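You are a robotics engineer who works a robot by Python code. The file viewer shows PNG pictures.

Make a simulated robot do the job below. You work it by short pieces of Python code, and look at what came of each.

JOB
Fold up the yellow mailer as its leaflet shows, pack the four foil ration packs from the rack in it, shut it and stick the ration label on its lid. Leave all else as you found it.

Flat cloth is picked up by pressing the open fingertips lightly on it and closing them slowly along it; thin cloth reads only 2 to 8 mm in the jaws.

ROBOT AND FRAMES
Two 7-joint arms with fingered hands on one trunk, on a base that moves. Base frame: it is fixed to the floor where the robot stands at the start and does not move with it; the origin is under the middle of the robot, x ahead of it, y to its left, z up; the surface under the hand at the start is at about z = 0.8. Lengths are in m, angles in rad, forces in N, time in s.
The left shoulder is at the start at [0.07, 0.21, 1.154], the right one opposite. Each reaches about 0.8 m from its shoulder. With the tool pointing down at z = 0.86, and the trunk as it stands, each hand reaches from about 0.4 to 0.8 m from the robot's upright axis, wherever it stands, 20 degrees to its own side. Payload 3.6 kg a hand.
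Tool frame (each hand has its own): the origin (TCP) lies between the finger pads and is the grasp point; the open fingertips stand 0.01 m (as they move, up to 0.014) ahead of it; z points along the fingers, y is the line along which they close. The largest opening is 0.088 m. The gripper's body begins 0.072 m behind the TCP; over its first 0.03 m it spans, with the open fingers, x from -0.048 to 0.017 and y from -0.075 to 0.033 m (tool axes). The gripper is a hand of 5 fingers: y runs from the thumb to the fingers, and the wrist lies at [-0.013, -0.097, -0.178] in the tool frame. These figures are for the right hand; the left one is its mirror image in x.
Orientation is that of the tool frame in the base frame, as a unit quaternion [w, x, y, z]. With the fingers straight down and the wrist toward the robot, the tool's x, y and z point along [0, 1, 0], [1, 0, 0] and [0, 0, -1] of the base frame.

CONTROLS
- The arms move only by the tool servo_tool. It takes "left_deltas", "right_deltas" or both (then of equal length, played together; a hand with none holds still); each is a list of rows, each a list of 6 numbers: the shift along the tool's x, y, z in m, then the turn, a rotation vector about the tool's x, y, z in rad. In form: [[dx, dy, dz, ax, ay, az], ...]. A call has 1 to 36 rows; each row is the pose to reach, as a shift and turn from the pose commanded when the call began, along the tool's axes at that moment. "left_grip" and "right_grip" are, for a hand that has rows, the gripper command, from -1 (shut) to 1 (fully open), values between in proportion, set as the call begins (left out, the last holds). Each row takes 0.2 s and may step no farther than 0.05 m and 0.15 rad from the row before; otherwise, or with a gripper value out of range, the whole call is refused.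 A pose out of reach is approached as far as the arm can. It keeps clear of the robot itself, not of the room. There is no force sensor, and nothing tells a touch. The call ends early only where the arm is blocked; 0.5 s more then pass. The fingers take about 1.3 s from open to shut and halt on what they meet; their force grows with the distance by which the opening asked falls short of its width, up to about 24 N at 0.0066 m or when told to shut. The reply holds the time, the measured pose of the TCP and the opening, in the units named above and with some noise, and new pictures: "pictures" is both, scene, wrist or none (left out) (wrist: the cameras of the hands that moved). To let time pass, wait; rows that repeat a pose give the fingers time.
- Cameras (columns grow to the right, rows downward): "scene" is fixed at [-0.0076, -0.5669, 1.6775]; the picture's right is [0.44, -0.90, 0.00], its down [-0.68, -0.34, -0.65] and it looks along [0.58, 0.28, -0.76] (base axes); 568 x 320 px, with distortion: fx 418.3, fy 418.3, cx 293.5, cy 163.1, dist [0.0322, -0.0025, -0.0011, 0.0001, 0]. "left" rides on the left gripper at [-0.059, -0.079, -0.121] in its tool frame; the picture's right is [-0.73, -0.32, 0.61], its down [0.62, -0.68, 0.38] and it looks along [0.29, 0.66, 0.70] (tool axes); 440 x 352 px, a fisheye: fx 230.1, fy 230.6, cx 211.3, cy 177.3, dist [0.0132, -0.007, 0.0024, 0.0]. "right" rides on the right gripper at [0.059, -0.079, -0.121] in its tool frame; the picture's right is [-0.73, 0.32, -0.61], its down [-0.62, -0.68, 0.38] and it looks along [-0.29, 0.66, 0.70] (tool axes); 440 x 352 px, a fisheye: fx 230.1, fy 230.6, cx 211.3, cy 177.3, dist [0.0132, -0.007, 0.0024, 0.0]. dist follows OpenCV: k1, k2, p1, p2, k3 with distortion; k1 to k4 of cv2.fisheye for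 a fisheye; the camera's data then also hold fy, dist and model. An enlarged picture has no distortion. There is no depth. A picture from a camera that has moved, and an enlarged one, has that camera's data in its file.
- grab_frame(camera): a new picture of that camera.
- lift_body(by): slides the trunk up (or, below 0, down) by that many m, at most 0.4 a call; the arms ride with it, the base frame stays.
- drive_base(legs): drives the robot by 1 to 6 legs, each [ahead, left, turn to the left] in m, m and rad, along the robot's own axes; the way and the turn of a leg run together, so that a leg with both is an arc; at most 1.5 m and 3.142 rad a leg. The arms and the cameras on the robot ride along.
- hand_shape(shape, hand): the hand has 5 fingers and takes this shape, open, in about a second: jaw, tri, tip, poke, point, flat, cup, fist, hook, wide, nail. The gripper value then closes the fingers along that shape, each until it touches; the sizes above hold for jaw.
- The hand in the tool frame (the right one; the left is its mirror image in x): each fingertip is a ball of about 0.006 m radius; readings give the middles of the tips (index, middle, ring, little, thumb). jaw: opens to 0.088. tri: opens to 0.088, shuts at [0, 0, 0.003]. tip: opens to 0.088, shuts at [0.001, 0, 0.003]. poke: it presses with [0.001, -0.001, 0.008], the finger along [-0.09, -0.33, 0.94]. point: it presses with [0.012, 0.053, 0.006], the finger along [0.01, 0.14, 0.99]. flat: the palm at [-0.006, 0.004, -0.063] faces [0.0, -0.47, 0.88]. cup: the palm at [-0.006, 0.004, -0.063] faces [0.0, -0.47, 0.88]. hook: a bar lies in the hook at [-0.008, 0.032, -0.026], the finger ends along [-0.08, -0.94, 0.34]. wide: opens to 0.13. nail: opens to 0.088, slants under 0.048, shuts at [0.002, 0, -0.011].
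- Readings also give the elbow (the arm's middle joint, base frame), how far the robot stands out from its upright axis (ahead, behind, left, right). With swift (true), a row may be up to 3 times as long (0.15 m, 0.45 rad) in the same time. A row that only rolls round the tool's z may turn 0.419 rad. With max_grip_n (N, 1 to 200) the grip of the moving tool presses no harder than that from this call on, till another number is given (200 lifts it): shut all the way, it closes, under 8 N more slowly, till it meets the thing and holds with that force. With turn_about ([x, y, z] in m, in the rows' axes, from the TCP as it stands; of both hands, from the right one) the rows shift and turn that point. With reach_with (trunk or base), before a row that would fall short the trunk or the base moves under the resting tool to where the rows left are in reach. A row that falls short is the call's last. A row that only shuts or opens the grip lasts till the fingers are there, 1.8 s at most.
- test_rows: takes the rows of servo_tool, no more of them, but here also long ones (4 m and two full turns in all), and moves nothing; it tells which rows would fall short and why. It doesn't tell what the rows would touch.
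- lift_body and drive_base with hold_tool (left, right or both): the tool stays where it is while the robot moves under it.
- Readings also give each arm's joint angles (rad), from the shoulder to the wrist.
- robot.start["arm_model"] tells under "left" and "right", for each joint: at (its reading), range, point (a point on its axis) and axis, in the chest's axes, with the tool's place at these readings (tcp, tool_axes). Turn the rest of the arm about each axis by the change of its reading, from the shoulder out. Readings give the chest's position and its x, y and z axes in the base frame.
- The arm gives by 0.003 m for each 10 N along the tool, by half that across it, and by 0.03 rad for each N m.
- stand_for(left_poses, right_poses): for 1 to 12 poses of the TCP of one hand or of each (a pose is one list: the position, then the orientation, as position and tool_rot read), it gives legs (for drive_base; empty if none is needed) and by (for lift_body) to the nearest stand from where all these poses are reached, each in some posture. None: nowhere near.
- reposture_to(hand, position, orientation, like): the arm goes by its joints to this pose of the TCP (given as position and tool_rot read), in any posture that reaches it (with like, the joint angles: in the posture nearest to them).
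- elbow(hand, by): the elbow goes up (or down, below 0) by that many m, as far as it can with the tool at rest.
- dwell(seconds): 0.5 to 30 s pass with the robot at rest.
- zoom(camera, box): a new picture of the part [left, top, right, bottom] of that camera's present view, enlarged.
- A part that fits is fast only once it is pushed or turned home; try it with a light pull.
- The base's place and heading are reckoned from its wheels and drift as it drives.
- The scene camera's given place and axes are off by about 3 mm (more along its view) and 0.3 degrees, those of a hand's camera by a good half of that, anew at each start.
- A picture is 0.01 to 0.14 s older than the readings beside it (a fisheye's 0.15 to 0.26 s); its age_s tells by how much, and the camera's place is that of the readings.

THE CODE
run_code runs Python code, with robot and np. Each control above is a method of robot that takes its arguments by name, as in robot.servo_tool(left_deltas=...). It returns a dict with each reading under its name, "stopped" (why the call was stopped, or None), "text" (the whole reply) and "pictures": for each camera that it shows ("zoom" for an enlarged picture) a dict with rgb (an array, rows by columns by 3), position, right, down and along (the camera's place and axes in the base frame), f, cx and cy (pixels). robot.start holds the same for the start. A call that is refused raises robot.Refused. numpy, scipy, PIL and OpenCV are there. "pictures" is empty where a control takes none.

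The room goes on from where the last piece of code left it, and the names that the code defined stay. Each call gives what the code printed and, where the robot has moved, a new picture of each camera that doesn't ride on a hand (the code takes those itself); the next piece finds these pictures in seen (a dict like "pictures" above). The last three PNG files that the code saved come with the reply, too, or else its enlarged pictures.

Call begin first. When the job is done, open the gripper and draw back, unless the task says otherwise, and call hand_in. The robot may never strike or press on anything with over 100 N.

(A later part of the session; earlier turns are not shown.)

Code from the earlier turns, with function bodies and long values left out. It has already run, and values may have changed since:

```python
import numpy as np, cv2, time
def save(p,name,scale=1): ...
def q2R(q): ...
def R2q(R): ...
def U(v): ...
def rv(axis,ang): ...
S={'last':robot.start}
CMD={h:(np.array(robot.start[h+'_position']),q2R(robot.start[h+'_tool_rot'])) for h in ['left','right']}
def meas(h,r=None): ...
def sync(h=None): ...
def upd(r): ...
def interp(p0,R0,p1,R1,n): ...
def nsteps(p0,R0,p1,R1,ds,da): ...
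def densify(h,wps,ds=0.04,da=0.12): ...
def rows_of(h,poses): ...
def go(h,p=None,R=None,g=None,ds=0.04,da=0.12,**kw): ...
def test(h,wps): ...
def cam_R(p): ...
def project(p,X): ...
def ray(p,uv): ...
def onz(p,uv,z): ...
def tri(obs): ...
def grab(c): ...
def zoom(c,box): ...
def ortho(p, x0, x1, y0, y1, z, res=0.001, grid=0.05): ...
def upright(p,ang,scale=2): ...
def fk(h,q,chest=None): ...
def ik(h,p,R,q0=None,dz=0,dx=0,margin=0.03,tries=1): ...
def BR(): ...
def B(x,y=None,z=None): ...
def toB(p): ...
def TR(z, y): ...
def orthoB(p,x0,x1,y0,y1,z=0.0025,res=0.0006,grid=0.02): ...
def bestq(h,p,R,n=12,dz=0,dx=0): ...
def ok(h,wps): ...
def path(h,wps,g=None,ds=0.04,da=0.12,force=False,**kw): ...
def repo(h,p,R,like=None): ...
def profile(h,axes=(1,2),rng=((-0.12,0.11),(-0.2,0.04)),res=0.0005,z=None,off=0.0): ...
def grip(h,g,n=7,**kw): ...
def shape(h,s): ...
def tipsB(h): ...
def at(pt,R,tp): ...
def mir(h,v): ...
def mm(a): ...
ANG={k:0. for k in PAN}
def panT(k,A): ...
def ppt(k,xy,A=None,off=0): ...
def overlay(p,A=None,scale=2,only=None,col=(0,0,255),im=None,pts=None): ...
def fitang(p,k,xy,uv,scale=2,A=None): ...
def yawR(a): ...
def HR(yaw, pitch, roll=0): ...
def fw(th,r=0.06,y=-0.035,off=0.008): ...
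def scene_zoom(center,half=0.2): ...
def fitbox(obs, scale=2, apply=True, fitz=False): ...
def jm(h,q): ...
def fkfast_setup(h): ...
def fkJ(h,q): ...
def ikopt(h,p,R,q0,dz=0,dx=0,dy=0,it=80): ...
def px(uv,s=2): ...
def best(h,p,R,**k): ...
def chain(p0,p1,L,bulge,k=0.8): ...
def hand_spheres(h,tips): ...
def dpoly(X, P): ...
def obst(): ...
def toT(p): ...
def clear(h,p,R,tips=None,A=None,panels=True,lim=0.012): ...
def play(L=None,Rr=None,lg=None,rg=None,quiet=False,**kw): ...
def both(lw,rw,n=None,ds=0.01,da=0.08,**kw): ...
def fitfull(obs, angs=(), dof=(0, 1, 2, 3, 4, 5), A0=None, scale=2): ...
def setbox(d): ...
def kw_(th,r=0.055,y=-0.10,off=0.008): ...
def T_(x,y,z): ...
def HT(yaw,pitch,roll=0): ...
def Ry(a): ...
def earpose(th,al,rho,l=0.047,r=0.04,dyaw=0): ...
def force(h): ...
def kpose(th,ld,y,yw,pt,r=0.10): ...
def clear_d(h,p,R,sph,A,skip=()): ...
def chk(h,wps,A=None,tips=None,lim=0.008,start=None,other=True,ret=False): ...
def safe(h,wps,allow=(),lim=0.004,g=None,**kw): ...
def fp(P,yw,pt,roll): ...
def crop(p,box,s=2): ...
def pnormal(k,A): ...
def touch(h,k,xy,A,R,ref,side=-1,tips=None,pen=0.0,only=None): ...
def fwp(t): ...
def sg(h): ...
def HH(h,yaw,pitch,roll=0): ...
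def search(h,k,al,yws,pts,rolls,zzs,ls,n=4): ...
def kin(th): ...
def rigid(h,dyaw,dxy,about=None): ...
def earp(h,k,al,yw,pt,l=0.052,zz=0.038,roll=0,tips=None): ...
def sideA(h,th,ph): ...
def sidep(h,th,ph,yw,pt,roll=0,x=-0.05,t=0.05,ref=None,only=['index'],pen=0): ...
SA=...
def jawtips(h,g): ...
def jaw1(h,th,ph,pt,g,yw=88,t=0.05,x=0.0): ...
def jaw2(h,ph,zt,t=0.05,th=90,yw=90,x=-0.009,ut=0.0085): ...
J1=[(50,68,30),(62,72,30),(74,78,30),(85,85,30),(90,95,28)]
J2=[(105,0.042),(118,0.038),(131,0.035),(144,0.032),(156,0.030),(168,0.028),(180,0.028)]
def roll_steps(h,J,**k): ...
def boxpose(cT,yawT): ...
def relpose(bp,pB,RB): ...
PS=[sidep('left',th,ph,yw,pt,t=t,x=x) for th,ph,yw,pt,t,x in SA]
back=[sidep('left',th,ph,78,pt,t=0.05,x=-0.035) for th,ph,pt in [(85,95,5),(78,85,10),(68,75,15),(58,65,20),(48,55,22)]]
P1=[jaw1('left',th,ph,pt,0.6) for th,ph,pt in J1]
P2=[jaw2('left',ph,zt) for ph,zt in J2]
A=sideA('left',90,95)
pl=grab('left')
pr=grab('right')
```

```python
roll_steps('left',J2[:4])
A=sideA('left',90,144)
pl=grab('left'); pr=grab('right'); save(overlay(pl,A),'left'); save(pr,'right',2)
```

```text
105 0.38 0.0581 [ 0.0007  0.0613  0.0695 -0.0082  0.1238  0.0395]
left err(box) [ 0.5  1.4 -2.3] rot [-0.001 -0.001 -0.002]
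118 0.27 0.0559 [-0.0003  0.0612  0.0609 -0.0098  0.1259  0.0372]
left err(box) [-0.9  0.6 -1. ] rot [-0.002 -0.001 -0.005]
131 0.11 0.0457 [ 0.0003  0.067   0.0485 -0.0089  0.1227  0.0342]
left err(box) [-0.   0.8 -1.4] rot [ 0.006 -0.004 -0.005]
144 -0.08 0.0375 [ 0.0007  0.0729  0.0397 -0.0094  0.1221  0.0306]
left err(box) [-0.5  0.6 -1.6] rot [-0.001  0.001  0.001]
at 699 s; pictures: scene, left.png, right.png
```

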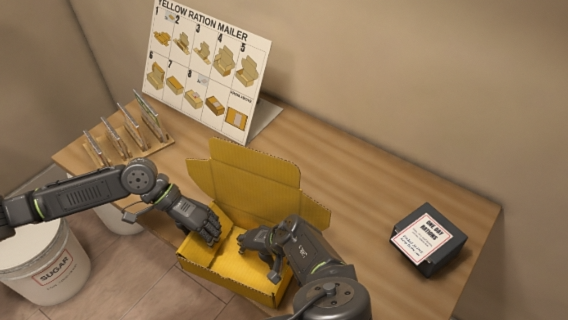

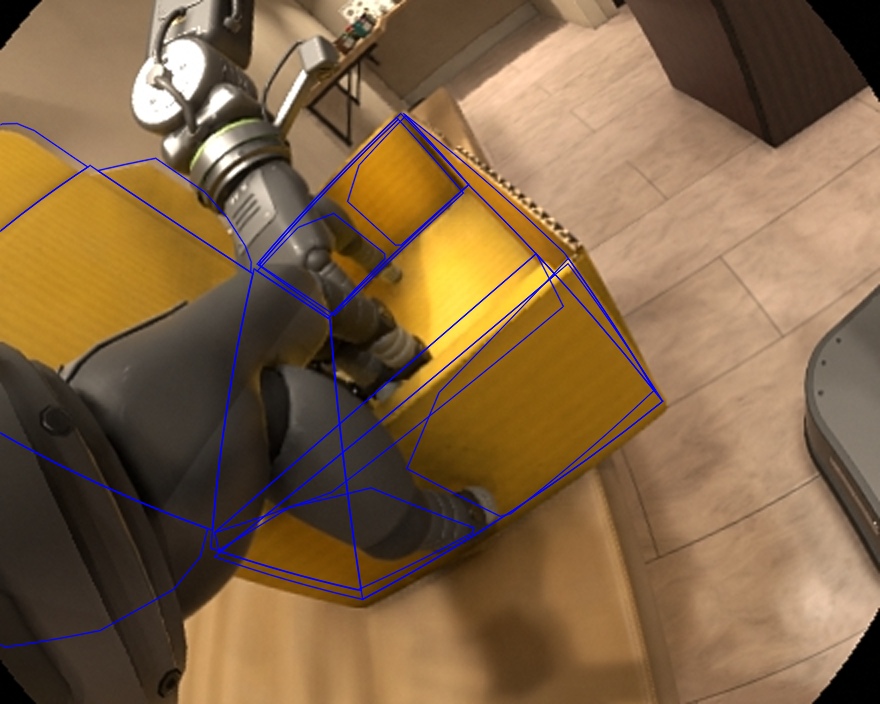

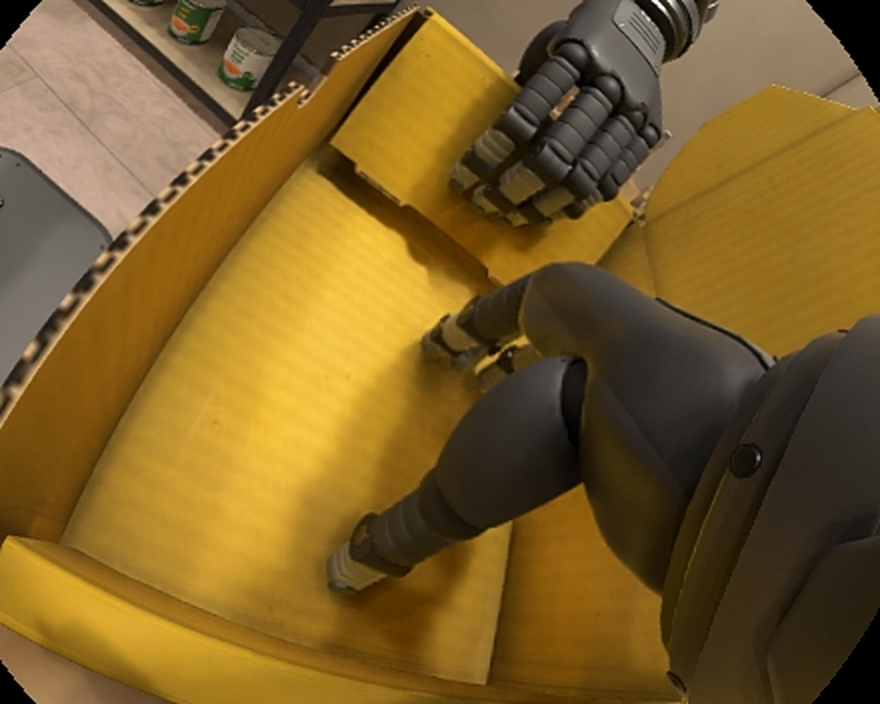

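```python
roll_steps('left',J2[4:6])
path('left',[(B(-0.009,0.111,0.028),HH('left',90,0))],ds=0.004,quiet=True)
grip('left',-0.65,n=3,quiet=True,max_grip_n=20); print(S['last']['left_opening'],tipsB('left')[[1,4]].ravel()); force('left')
save(zoom('right',[150,20,310,160]),'z1',2)
save(grab('left'),'left',2)
```

```text
156 -0.28 0.0299 [-0.0009  0.0816  0.0339 -0.0095  0.124   0.031 ]
left err(box) [-0.7  1.3 -0.4] rot [-0.    -0.004  0.001]
168 -0.5 0.0233 [-0.0019  0.0882  0.0291 -0.0099  0.1226  0.0292]
left err(box) [-1.8  0.3  0.2] rot [-0.004 -0.002 -0.002]
0.0217 [-0.0015  0.0893  0.0278 -0.01    0.1214  0.0291]
left err(box) [-1.1 -2.5  2.3] rot [-0.01  -0.008 -0.008]
at 706 s; pictures: scene, z1.png, left.png
```

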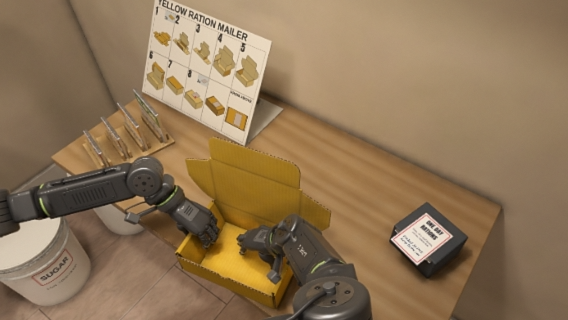

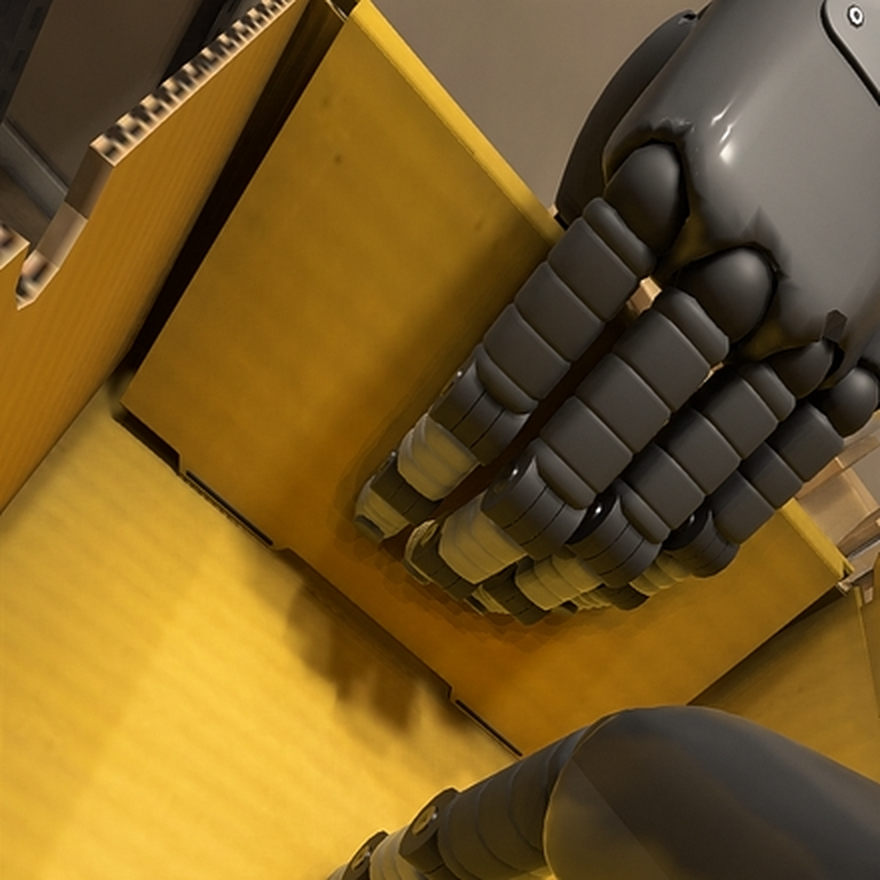

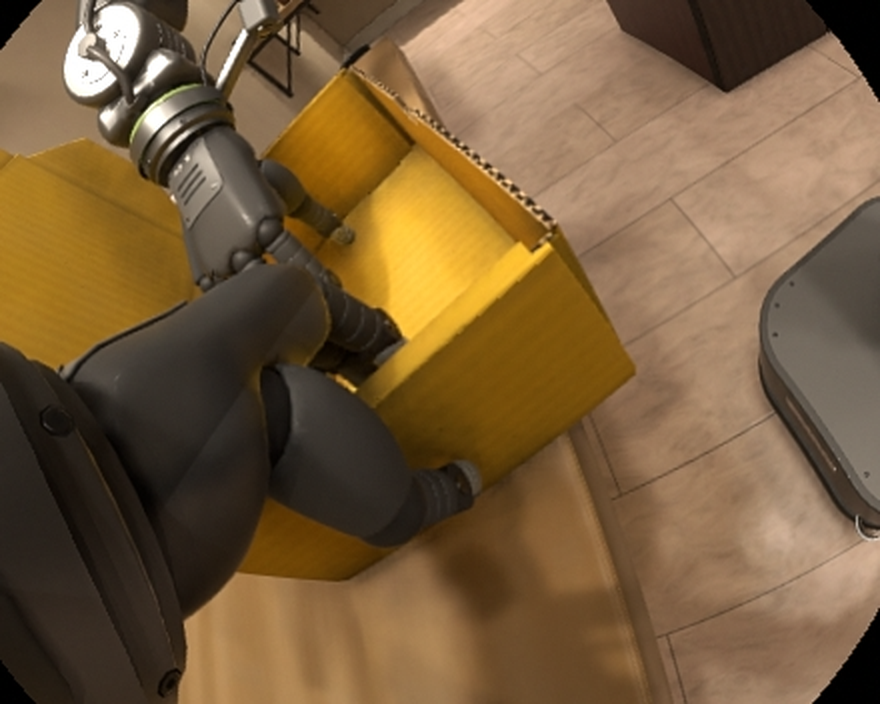

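```python
grip('left',-1,n=6,quiet=True,max_grip_n=24); print(S['last']['left_opening'],tipsB('left')[[1,4]].ravel()); force('left')
if S['last']['left_opening']>0.0125:
    grip('left',-0.42,n=4,quiet=True); print(S['last']['left_opening'],tipsB('left')[[1,4]].ravel())
    path('left',[(B(-0.005,0.110,0.018),HH('left',90,0))],ds=0.004,quiet=True); force('left')
    grip('left',-1,n=8,quiet=True,max_grip_n=200); print(S['last']['left_opening'],tipsB('left')[[1,4]].ravel()); force('left')
save(zoom('right',[150,20,310,160]),'z1',2)
```

```text
0.0209 [-0.0007  0.0919  0.0261 -0.0088  0.1206  0.027 ]
left err(box) [-0.1 -1.7  1.4] rot [-0.008 -0.008 -0.004]
0.0252 [-0.0003  0.0917  0.023  -0.0099  0.1225  0.0252]
left err(box) [-1.4 -1.3  0.8] rot [-0.006 -0.004 -0.008]
0.0124 [ 0.0046  0.1012  0.0141 -0.005   0.1214  0.0154]
left err(box) [ 0.4  4.6 -2.1] rot [-0.    -0.004 -0.006]
at 714 s; pictures: scene, z1.png
```

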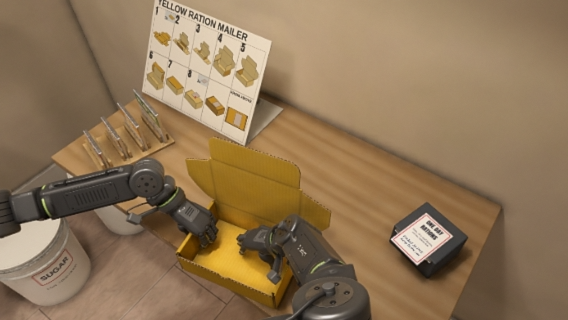

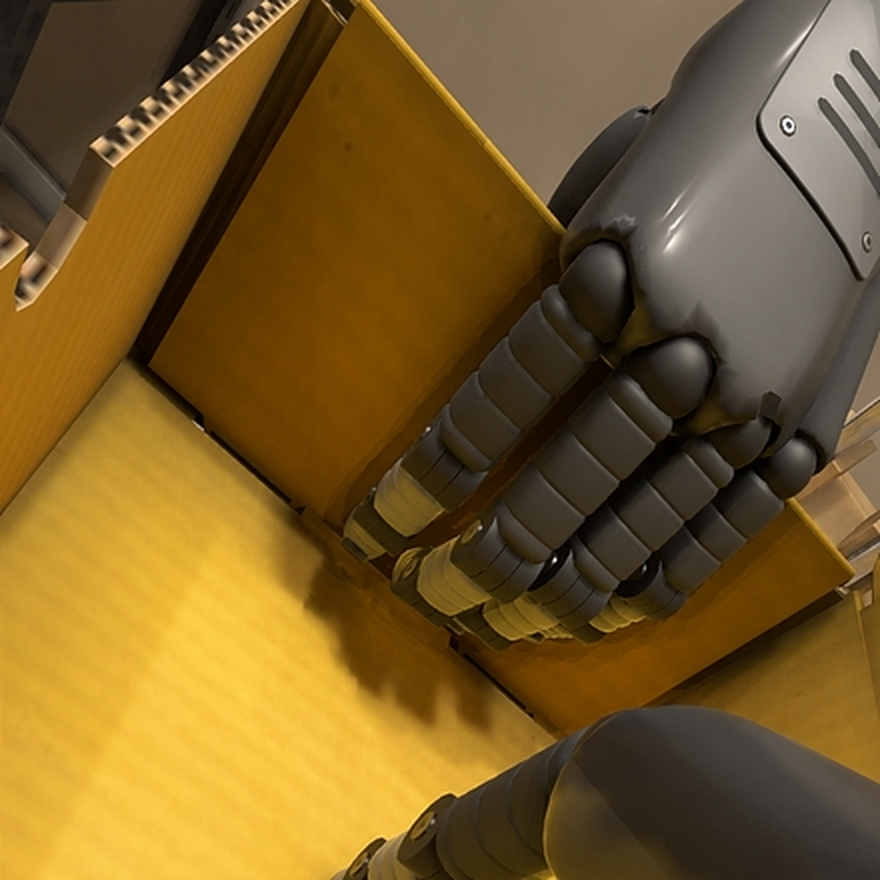

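```python
path('left',[(B(-0.005,0.113,0.018),HH('left',90,0))],ds=0.004,quiet=True)
grip('left',-0.2,n=6,quiet=True,max_grip_n=20); print(S['last']['left_opening'],tipsB('left')[[1,4]].ravel()); force('left')
ANG.update({'sL':90,'rL':90,'iL':90,'eFL':90,'eKL':90})
w=[(B(-0.005,0.112,0.06),HH('left',90,0)),(B(-0.02,0.112,0.11),HH('left',88,0))]
safe('left',w,ds=0.012,quiet=True,lim=0.002); force('left')
upd(robot.dwell(seconds=1))
save(zoom('right',[160,50,280,150]),'z1',2)
save(overlay(grab('left')),'left')
```

```text
0.0358 [ 0.0055  0.0912  0.013  -0.004   0.1379  0.0142]
left err(box) [ 0.5  1.1 -2. ] rot [-0.002 -0.004 -0.004]
chk left clear
left err(box) [ 0.3  0.1 -1.1] rot [-0.    -0.002 -0.   ]
at 721 s; pictures: scene, z1.png, left.png
```

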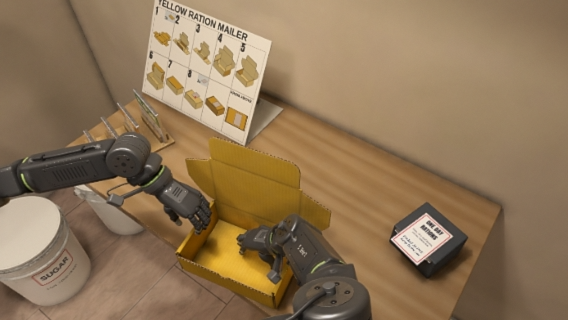

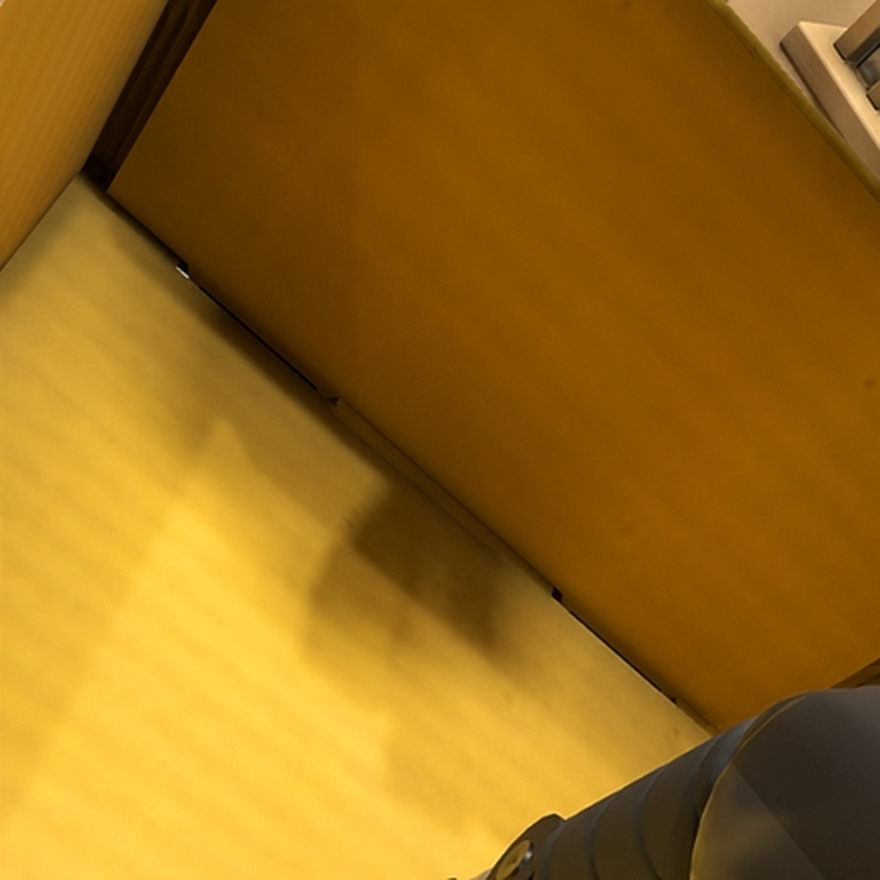

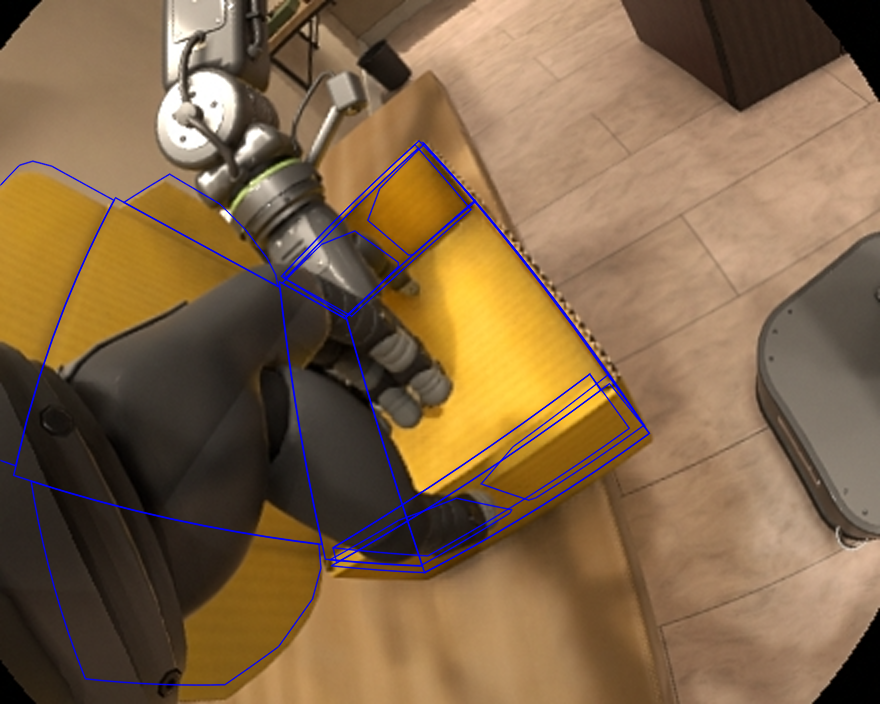

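```python
save(zoom('scene',[140,55,215,125]),'z1',2)
save(zoom('scene',[195,35,275,140]),'z2',2)
import os; print(sorted(os.listdir('.')))
```

```text
['.link', '.mark', '.new', '.shown', 'left.png', 'left.png.png', 'now.json', 'o.png', 'o1.png', 'o2.png', 'o3.png', 'ov.png', 'pics', 'printed.txt', 'right.png', 'right.png.png', 'right0.png', 'scene.png.png', 'z.png', 'z1.png', 'z2.png', 'z3.png']
at 721 s; pictures: z1.png, z2.png
```

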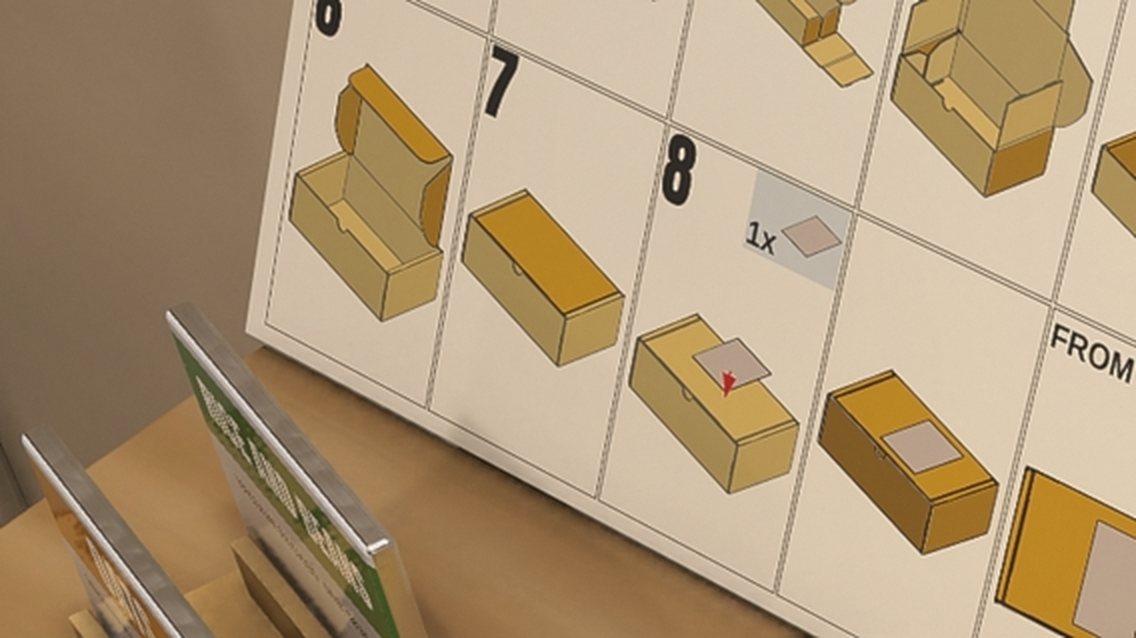

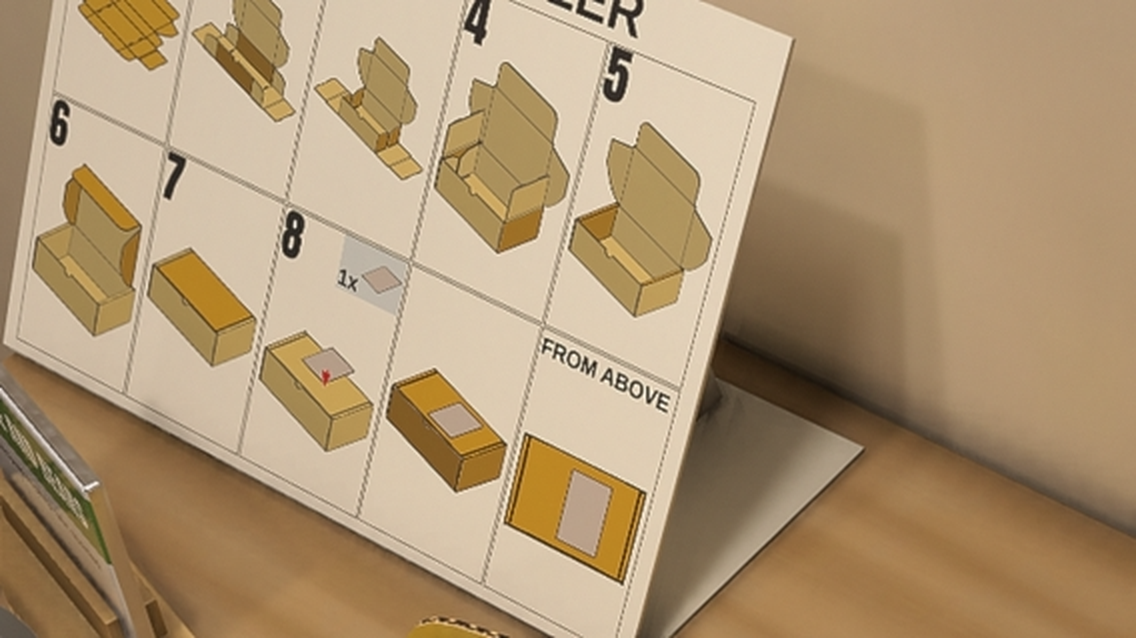

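```python
def HS(h,psi,tau):
    s=sg(h); ps=np.radians(psi); t=np.radians(tau)
    z=np.array([np.cos(ps),-s*np.sin(ps),0]); y=np.array([np.sin(ps),s*np.cos(ps),0])
    z=z*np.cos(t)+np.array([0,0,-1])*np.sin(t)
    return BR()@np.c_[np.cross(y,z),y,z]
print(sg('left'),sg('right'))
def dustp(h,al,psi,tau,g=0.8,xl=0.238,d=0.05,lam=None,pen=0):
    n='dL' if h=='left' else 'dR'; tp=jawtips(h,g); A={n:al}
    if lam is not None: A['lid']=lam
    return touch(h,n,[xl,sg(h)*(0.104+d)],A,HS(h,psi,tau),tp[1],tips=tp,only=['index','middle','ring'],pen=pen)
for al,psi in [(0,65),(15,65),(30,65),(45,62),(60,60),(75,58),(90,55),(105,50),(120,45),(130,42)]:
    p,R=dustp('left',al,psi,15); b=best('left',p,R); tp=jawtips('left',0.8)
    print(al,toB(p).round(3),toB(p+R@tp[1]).round(3),toB(p+R@tp[4]).round(3),clear('left',p,R,tips=tp,A={'dL':al}),'|',round(b[1],4),round(b[2],2),b[0].round(2))
print(S['last']['left_joint angles'])
```

```text
1 -1
0 [0.056 0.135 0.174] [0.098 0.154 0.164] [0.015 0.115 0.173] dL:index-1 | 0.0 0.52 [ 0.25  0.57 -0.74  1.99 -0.28 -0.6   2.29]
15 [0.038 0.137 0.174] [0.08  0.155 0.165] [-0.002  0.116  0.174] dL:index0 | 0.0 0.46 [ 0.2   0.58 -0.73  2.05 -0.3  -0.62  2.29]
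30 [0.023 0.133 0.175] [0.065 0.152 0.166] [-0.018  0.113  0.175] dL:index0 | 0.0 0.42 [ 0.16  0.58 -0.73  2.09 -0.34 -0.65  2.29]
45 [0.013 0.125 0.176] [0.053 0.146 0.166] [-0.027  0.103  0.175] dL:index0 | 0.0 0.39 [ 0.14  0.54 -0.76  2.12 -0.44 -0.73  2.34]
60 [0.004 0.116 0.176] [0.043 0.138 0.167] [-0.035  0.092  0.176] dL:index0 | 0.0 0.37 [ 0.13  0.5  -0.8   2.14 -0.52 -0.8   2.37]
75 [-0.003  0.103  0.176] [0.036 0.127 0.167] [-0.041  0.078  0.176] dL:index0 | 0.0 0.37 [ 0.13  0.46 -0.84  2.14 -0.59 -0.87  2.39]
90 [-0.006  0.089  0.176] [0.032 0.115 0.167] [-0.043  0.062  0.176] dL:index0 | 0.0 0.39 [ 0.15  0.39 -0.89  2.12 -0.67 -0.95  2.42]
105 [-0.005  0.072  0.177] [0.031 0.101 0.167] [-0.039  0.042  0.176] dL:index0 | 0.0 0.35 [ 0.17  0.29 -0.94  2.06 -0.78 -1.06  2.45]
120 [0.    0.056 0.176] [0.033 0.088 0.167] [-0.031  0.023  0.176] dL:index0 | 0.0 0.26 [ 0.19  0.2  -0.98  1.99 -0.87 -1.16  2.48]
130 [0.006 0.046 0.176] [0.037 0.08  0.167] [-0.024  0.011  0.176] dL:index0 | 0.0 0.2 [ 0.22  0.14 -1.    1.93 -0.91 -1.21  2.51]
[0.782, 0.531, -1.005, 1.761, 1.236, -1.189, -0.511]
at 721 s; pictures: none, as the robot has not moved
```

```python
DA=[(0,65),(15,65),(30,65),(45,65),(60,65),(75,65),(90,63),(105,60),(120,57),(130,55)]
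tp=jawtips('left',0.8)
for tau in (30,):
  PD=[dustp('left',al,psi,tau) for al,psi in DA]
  for (al,psi),(p,R) in zip(DA,PD):
    b=best('left',p,R)
    print(al,toB(p).round(3),toB(p+R@tp[1]).round(3),toB(p+R@tp[4]).round(3),clear('left',p,R,tips=tp,A={'dL':al}),'|',round(b[1],4),round(b[2],2),b[0].round(2))
b0=toB(PD[0][0]); R0=PD[0][1]
w=[(B(-0.03,0.16,0.15),CMD['left'][1]),(B(-0.02,0.24,0.18),HH('left',75,25)),(B(0.03,0.23,0.18),R0),(B(b0[0]+0.012,b0[1]+0.06,b0[2]),R0),(B(b0[0]+0.012,b0[1],b0[2]),R0)]
chk('left',w,tips=tp,lim=0.02); print(test('left',w+PD))
```

```text
0 [0.059 0.133 0.173] [0.099 0.154 0.164] [0.018 0.113 0.173] dL:index0 | 0.0 0.47 [ 0.52  0.65 -0.96  2.04 -0.05 -0.93  2.18]
15 [0.039 0.134 0.174] [0.079 0.155 0.165] [-0.002  0.114  0.174] dL:index-2 | 0.0 0.4 [ 0.45  0.66 -0.93  2.12 -0.09 -0.96  2.17]
30 [0.024 0.131 0.175] [0.065 0.152 0.166] [-0.017  0.111  0.174] dL:index0 | 0.0 0.35 [ 0.41  0.65 -0.92  2.16 -0.11 -0.99  2.16]
45 [0.014 0.126 0.175] [0.054 0.147 0.166] [-0.027  0.106  0.175] dL:index0 | 0.0 0.33 [ 0.38  0.64 -0.92  2.19 -0.14 -1.02  2.15]
60 [0.004 0.119 0.176] [0.044 0.14  0.167] [-0.037  0.098  0.175] dL:index0 | 0.0 0.31 [ 0.36  0.61 -0.92  2.21 -0.17 -1.05  2.14]
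75 [-0.004  0.109  0.176] [0.037 0.13  0.167] [-0.045  0.088  0.175] dL:index0 | 0.0 0.3 [ 0.35  0.58 -0.93  2.22 -0.2  -1.07  2.14]
90 [-0.008  0.095  0.176] [0.032 0.118 0.167] [-0.048  0.074  0.176] dL:index0 | 0.0 0.28 [ 0.32  0.5  -0.93  2.21 -0.26 -1.13  2.11]
105 [-0.009  0.08   0.176] [0.03  0.105 0.167] [-0.048  0.056  0.176] dL:index0 | 0.0 0.22 [ 0.3   0.4  -0.94  2.18 -0.34 -1.2   2.11]
120 [-0.006  0.065  0.176] [0.031 0.091 0.167] [-0.044  0.039  0.176] dL:index0 | 0.0 0.16 [ 0.3   0.31 -0.95  2.13 -0.42 -1.25  2.11]
130 [-0.002  0.055  0.176] [0.035 0.082 0.167] [-0.039  0.027  0.176] dL:index0 | 0.0 0.13 [ 0.31  0.26 -0.96  2.09 -0.46 -1.28  2.13]
chk left dL:index8@5.0
every row is in reach
left fingertips at the last pose, as now bent (base frame): [[0.362, -0.191, 0.978], [0.357, -0.186, 0.965], [0.352, -0.178, 0.955], [0.344, -0.166, 0.95], [0.322, -0.218, 0.974]]
at 721 s; pictures: scene
```

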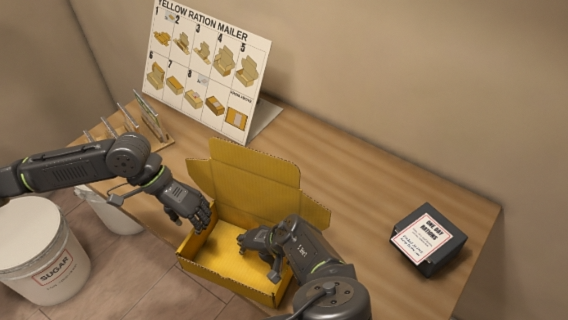

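```python
DA=[(0,65),(15,65),(30,65),(45,64),(60,62),(75,60),(90,58),(105,55),(120,52),(130,50)]
PD=[dustp('left',al,psi,10) for al,psi in DA]
print([round(best('left',p,R)[2],2) for p,R in PD])
b0=toB(PD[0][0]); R0=PD[0][1]
w=[(B(-0.03,0.16,0.15),CMD['left'][1]),(B(-0.02,0.24,0.18),HH('left',75,25)),(B(0.03,0.23,0.18),R0),(B(b0[0]+0.012,b0[1]+0.06,b0[2]),R0),(B(b0[0]+0.012,b0[1],b0[2]),R0)]
print(test('left',w+PD))
safe('left',w[:2],ds=0.03,quiet=True)
grip('left',0.8,n=4,quiet=True)
safe('left',w[2:4],ds=0.025,quiet=True); sync('left') if np.linalg.norm(meas('left')[0]-CMD['left'][0])>0.002 else None
pl=grab('left'); pr=grab('right'); save(overlay(pl),'left'); save(overlay(pr),'right'); print(tipsB('left'),S['last']['left_joint angles'])
```

```text
[np.float64(0.56), np.float64(0.49), np.float64(0.45), np.float64(0.42), np.float64(0.41), np.float64(0.4), np.float64(0.42), np.float64(0.45), np.float64(0.43), np.float64(0.4)]
every row is in reach
left fingertips at the last pose, as now bent (base frame): [[0.364, -0.192, 0.979], [0.361, -0.191, 0.964], [0.358, -0.186, 0.952], [0.351, -0.177, 0.942], [0.327, -0.223, 0.974]]
chk left clear
chk left clear
[[0.1125 0.2114 0.177 ]
 [0.1114 0.2143 0.162 ]
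 [0.1106 0.2181 0.15  ]
 [0.1015 0.2326 0.1403]
 [0.029  0.1749 0.1716]] [0.311, 0.815, -0.827, 1.948, 2.574, 0.44, -0.304]
at 729 s; pictures: scene, left.png, right.png
```

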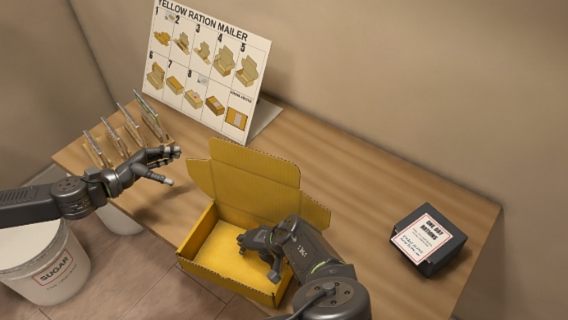

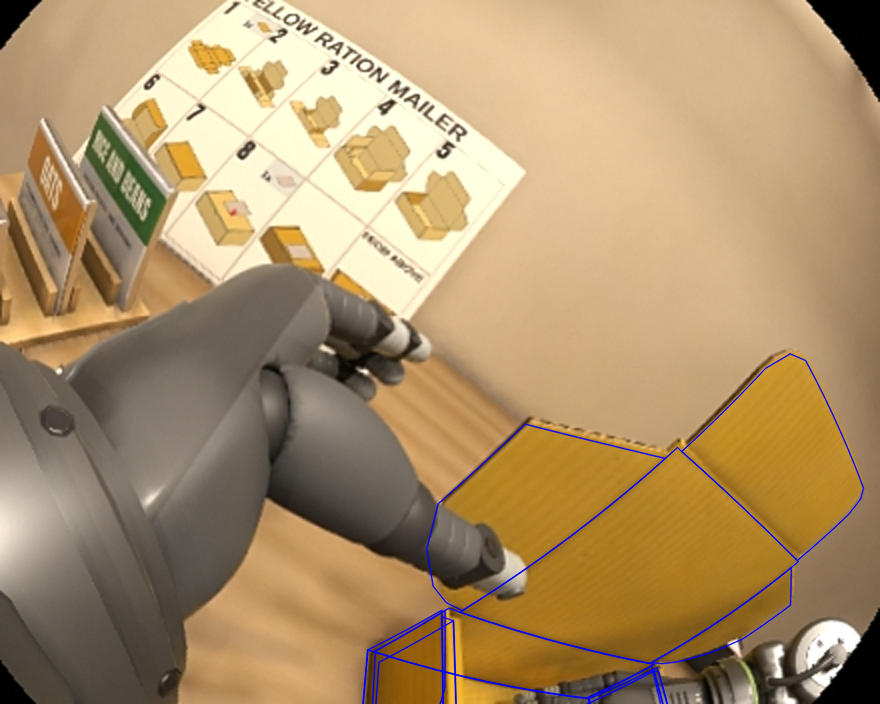

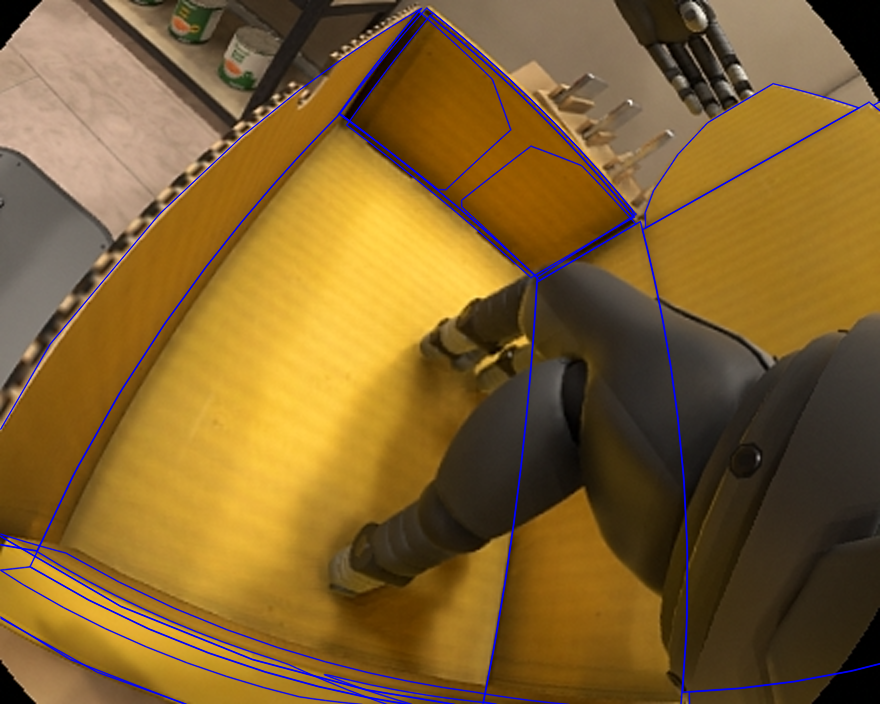

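```python
path('left',[w[4]],ds=0.015,quiet=True)
path('left',PD[:4],ds=0.006,quiet=True); force('left'); force('right')
A={'dL':45}
pl=grab('left'); pr=grab('right'); save(overlay(pl,A),'left'); save(overlay(pr,A),'right'); print(tipsB('left')[:3])
```

```text
left err(box) [-1.1  1.7 -1.2] rot [-0.004 -0.001  0.001]
right err(box) [-1.1  3.  14.4] rot [ 0.026 -0.011 -0.002]
[[0.0524 0.1459 0.1786]
 [0.0519 0.1481 0.1638]
 [0.051  0.1519 0.1518]]
at 733 s; pictures: scene, left.png, right.png
```

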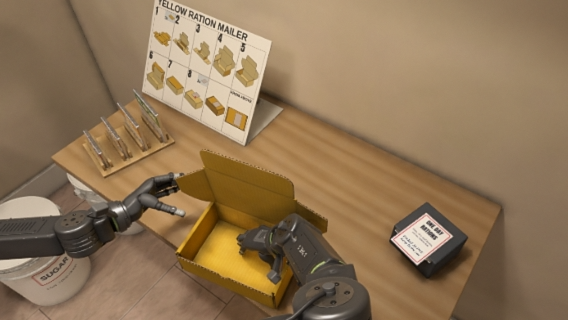

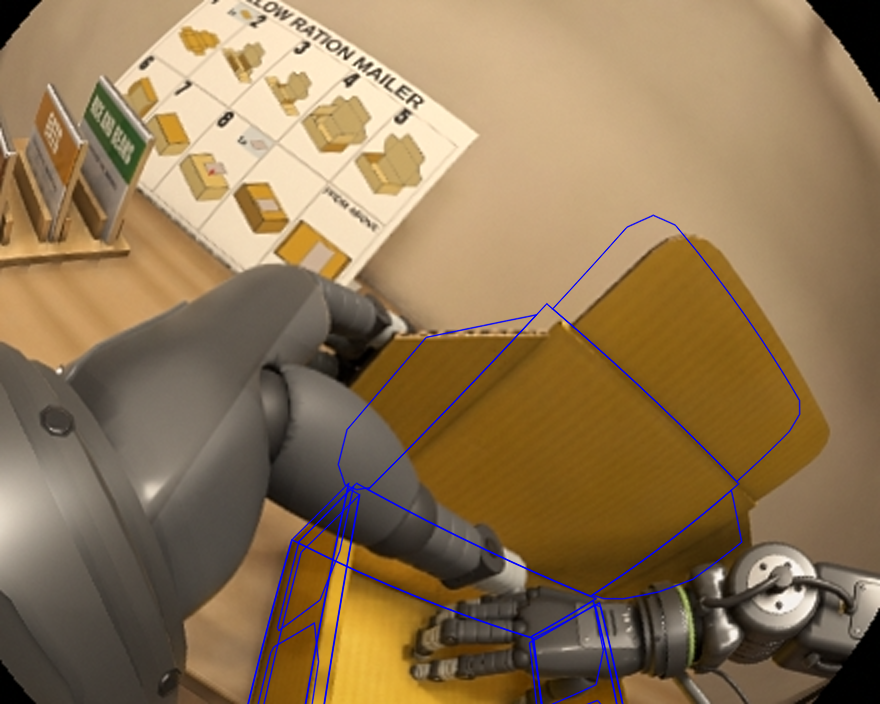

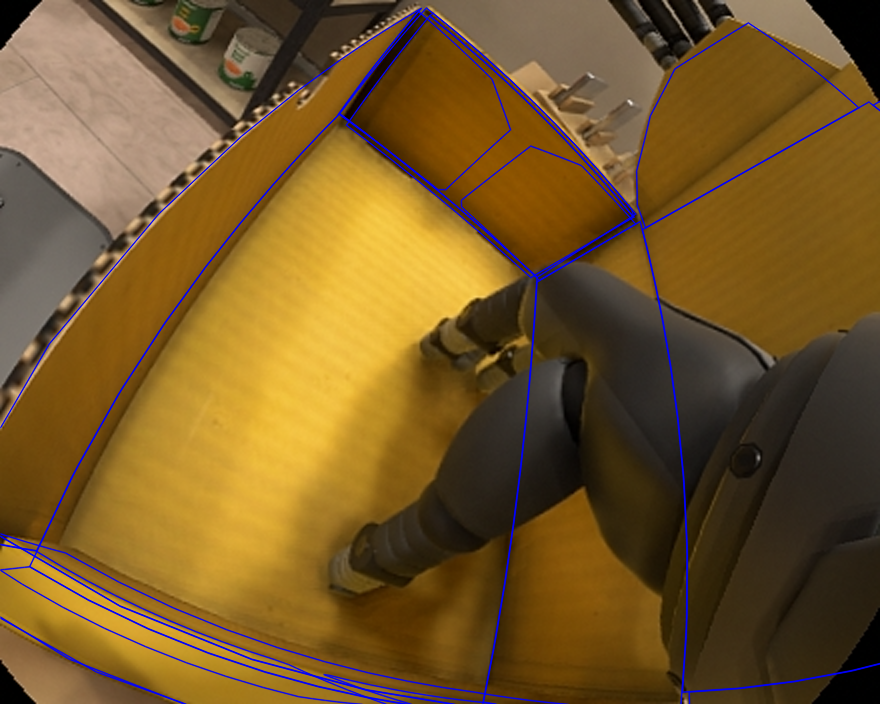

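```python
obs=[(pl,'dL',(263,170),(397,336)),(pr,'dL',(263,170),(733,19)),(pl,'lid',(293,104),(563,322)),(pr,'lid',(293,104),(848,63)),(pl,'lid',(293,-104),(757,500))]
d,a=fitfull(obs,angs=('lid','dL'),dof=(),A0={'dL':20,'lid':12})
A={'lid':a['lid'],'dL':a['dL']}
print(clear('right',*meas('right'),A=A)); print(clear('left',*meas('left'),A=A))
save(overlay(pl,A),'left'); save(overlay(pr,A),'right')
```

```text
mm [0. 0. 0.] deg [0. 0. 0.] {'lid': 7.4, 'dL': 30.5} res [-4.  1. -3.  1. -7.  2.  5.  3. -7.  5.]
table:thumb2 base:thumb-2 dR:wrist9
dL:little-1
at 733 s; pictures: left.png, right.png
```

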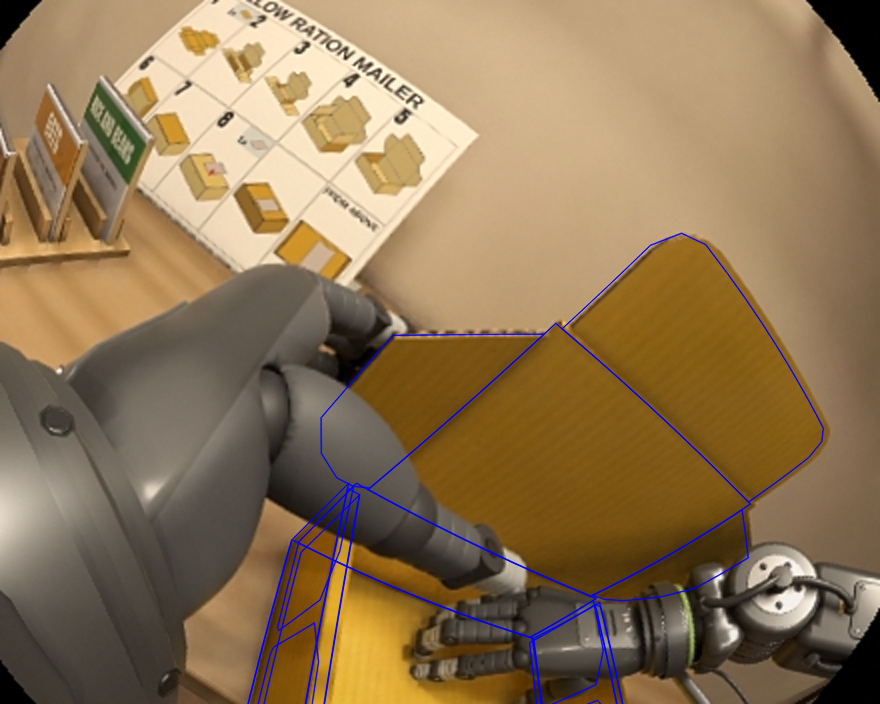

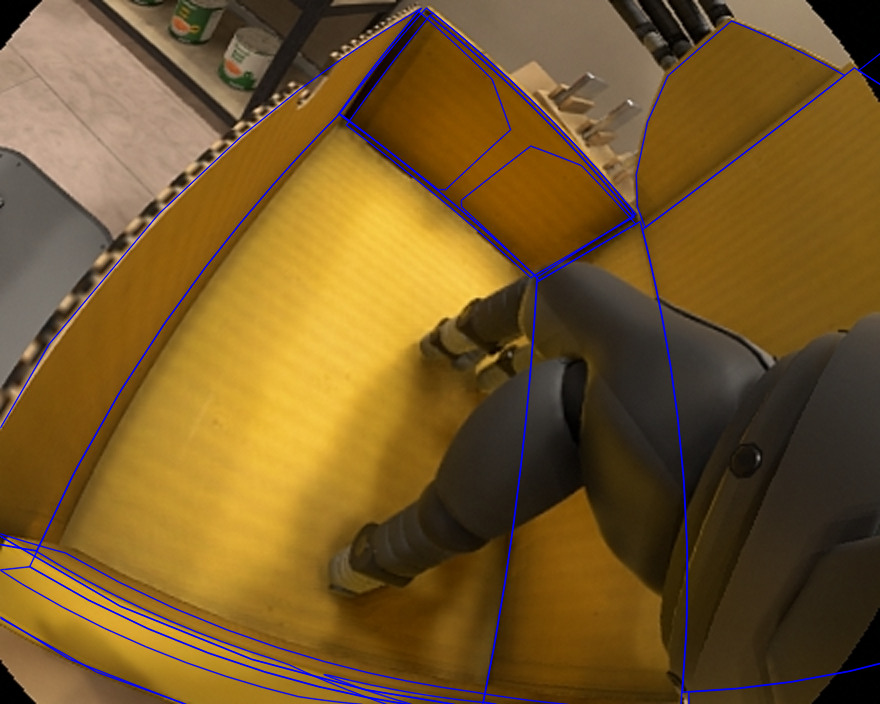

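```python
path('left',PD[4:7],ds=0.005,quiet=True); force('left'); force('right')
A={'dL':90}
pl=grab('left'); pr=grab('right'); save(overlay(pl,A),'left'); save(overlay(pr,A),'right'); print(tipsB('left')[:3])
```

```text
left err(box) [ 1.1  0.6 -1.8] rot [-0.004  0.003  0.003]
right err(box) [-1.1  3.  14.4] rot [ 0.026 -0.011 -0.002]
[[0.0337 0.1121 0.1784]
 [0.0318 0.1146 0.1646]
 [0.0303 0.1194 0.1519]]
at 735 s; pictures: scene, left.png, right.png
```

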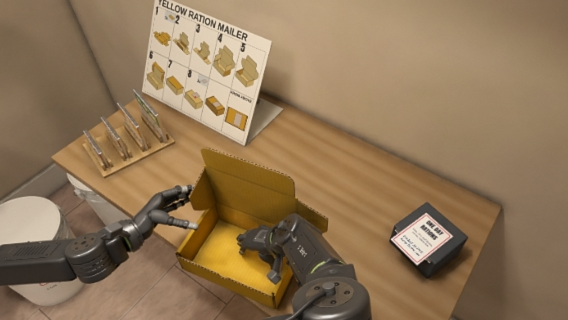

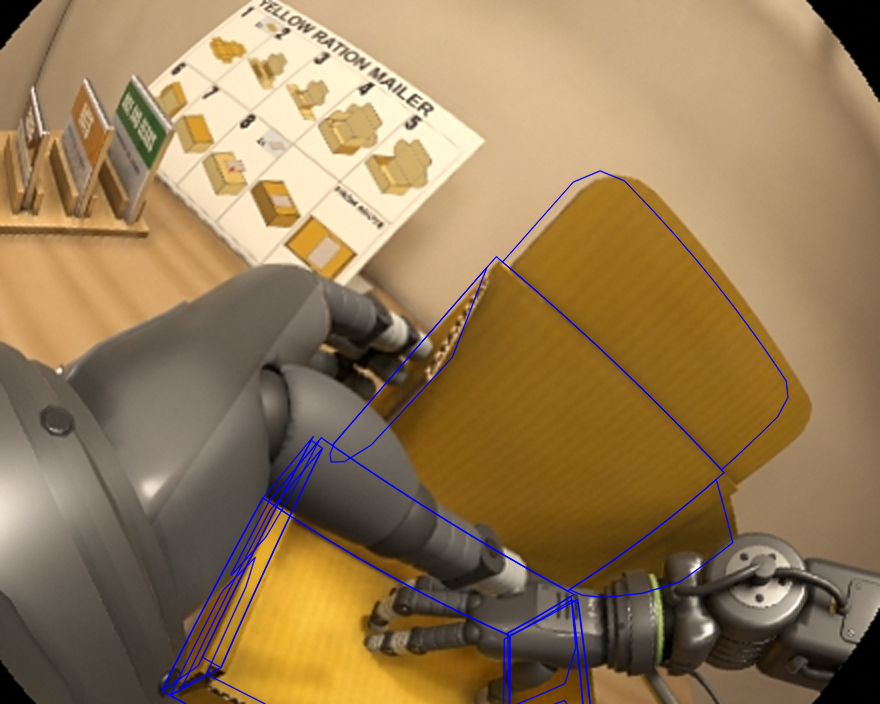

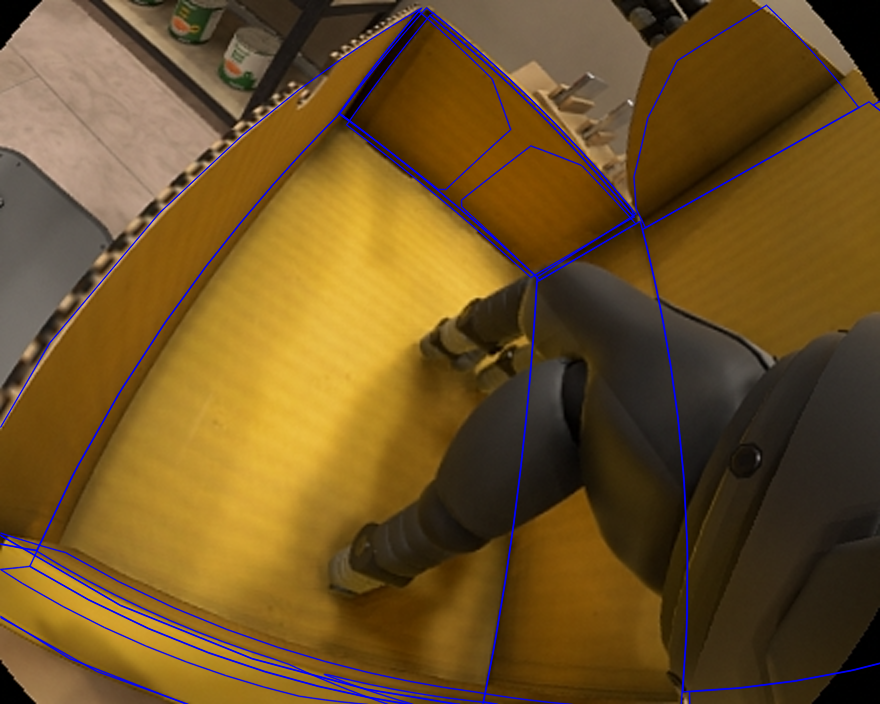

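```python
Q=[dustp('left',al,psi,10,lam=l) for al,psi,l in [(105,55,4),(120,52,2)]]
path('left',Q,ds=0.005,quiet=True); force('left')
pl0=grab('left'); save(overlay(pl0,{'dL':120,'lid':2}),'left0')
Qb=[dustp('left',al,psi,10,lam=l) for al,psi,l in [(100,55,3),(80,58,3),(60,60,2)]]
bb=toB(Qb[-1][0]); Qb.append((B(bb[0]-0.02,bb[1]+0.03,bb[2]),Qb[-1][1]))
path('left',Qb,ds=0.01,quiet=True); upd(robot.dwell(seconds=0.7))
A={'dL':80}
pl=grab('left'); pr=grab('right'); save(overlay(pl,A),'left'); save(overlay(pr,A),'right')
```

```text
left err(box) [-0.6  1.8 -2.3] rot [ 0.003 -0.005 -0.001]
at 741 s; pictures: scene, left0.png, left.png, right.png
```

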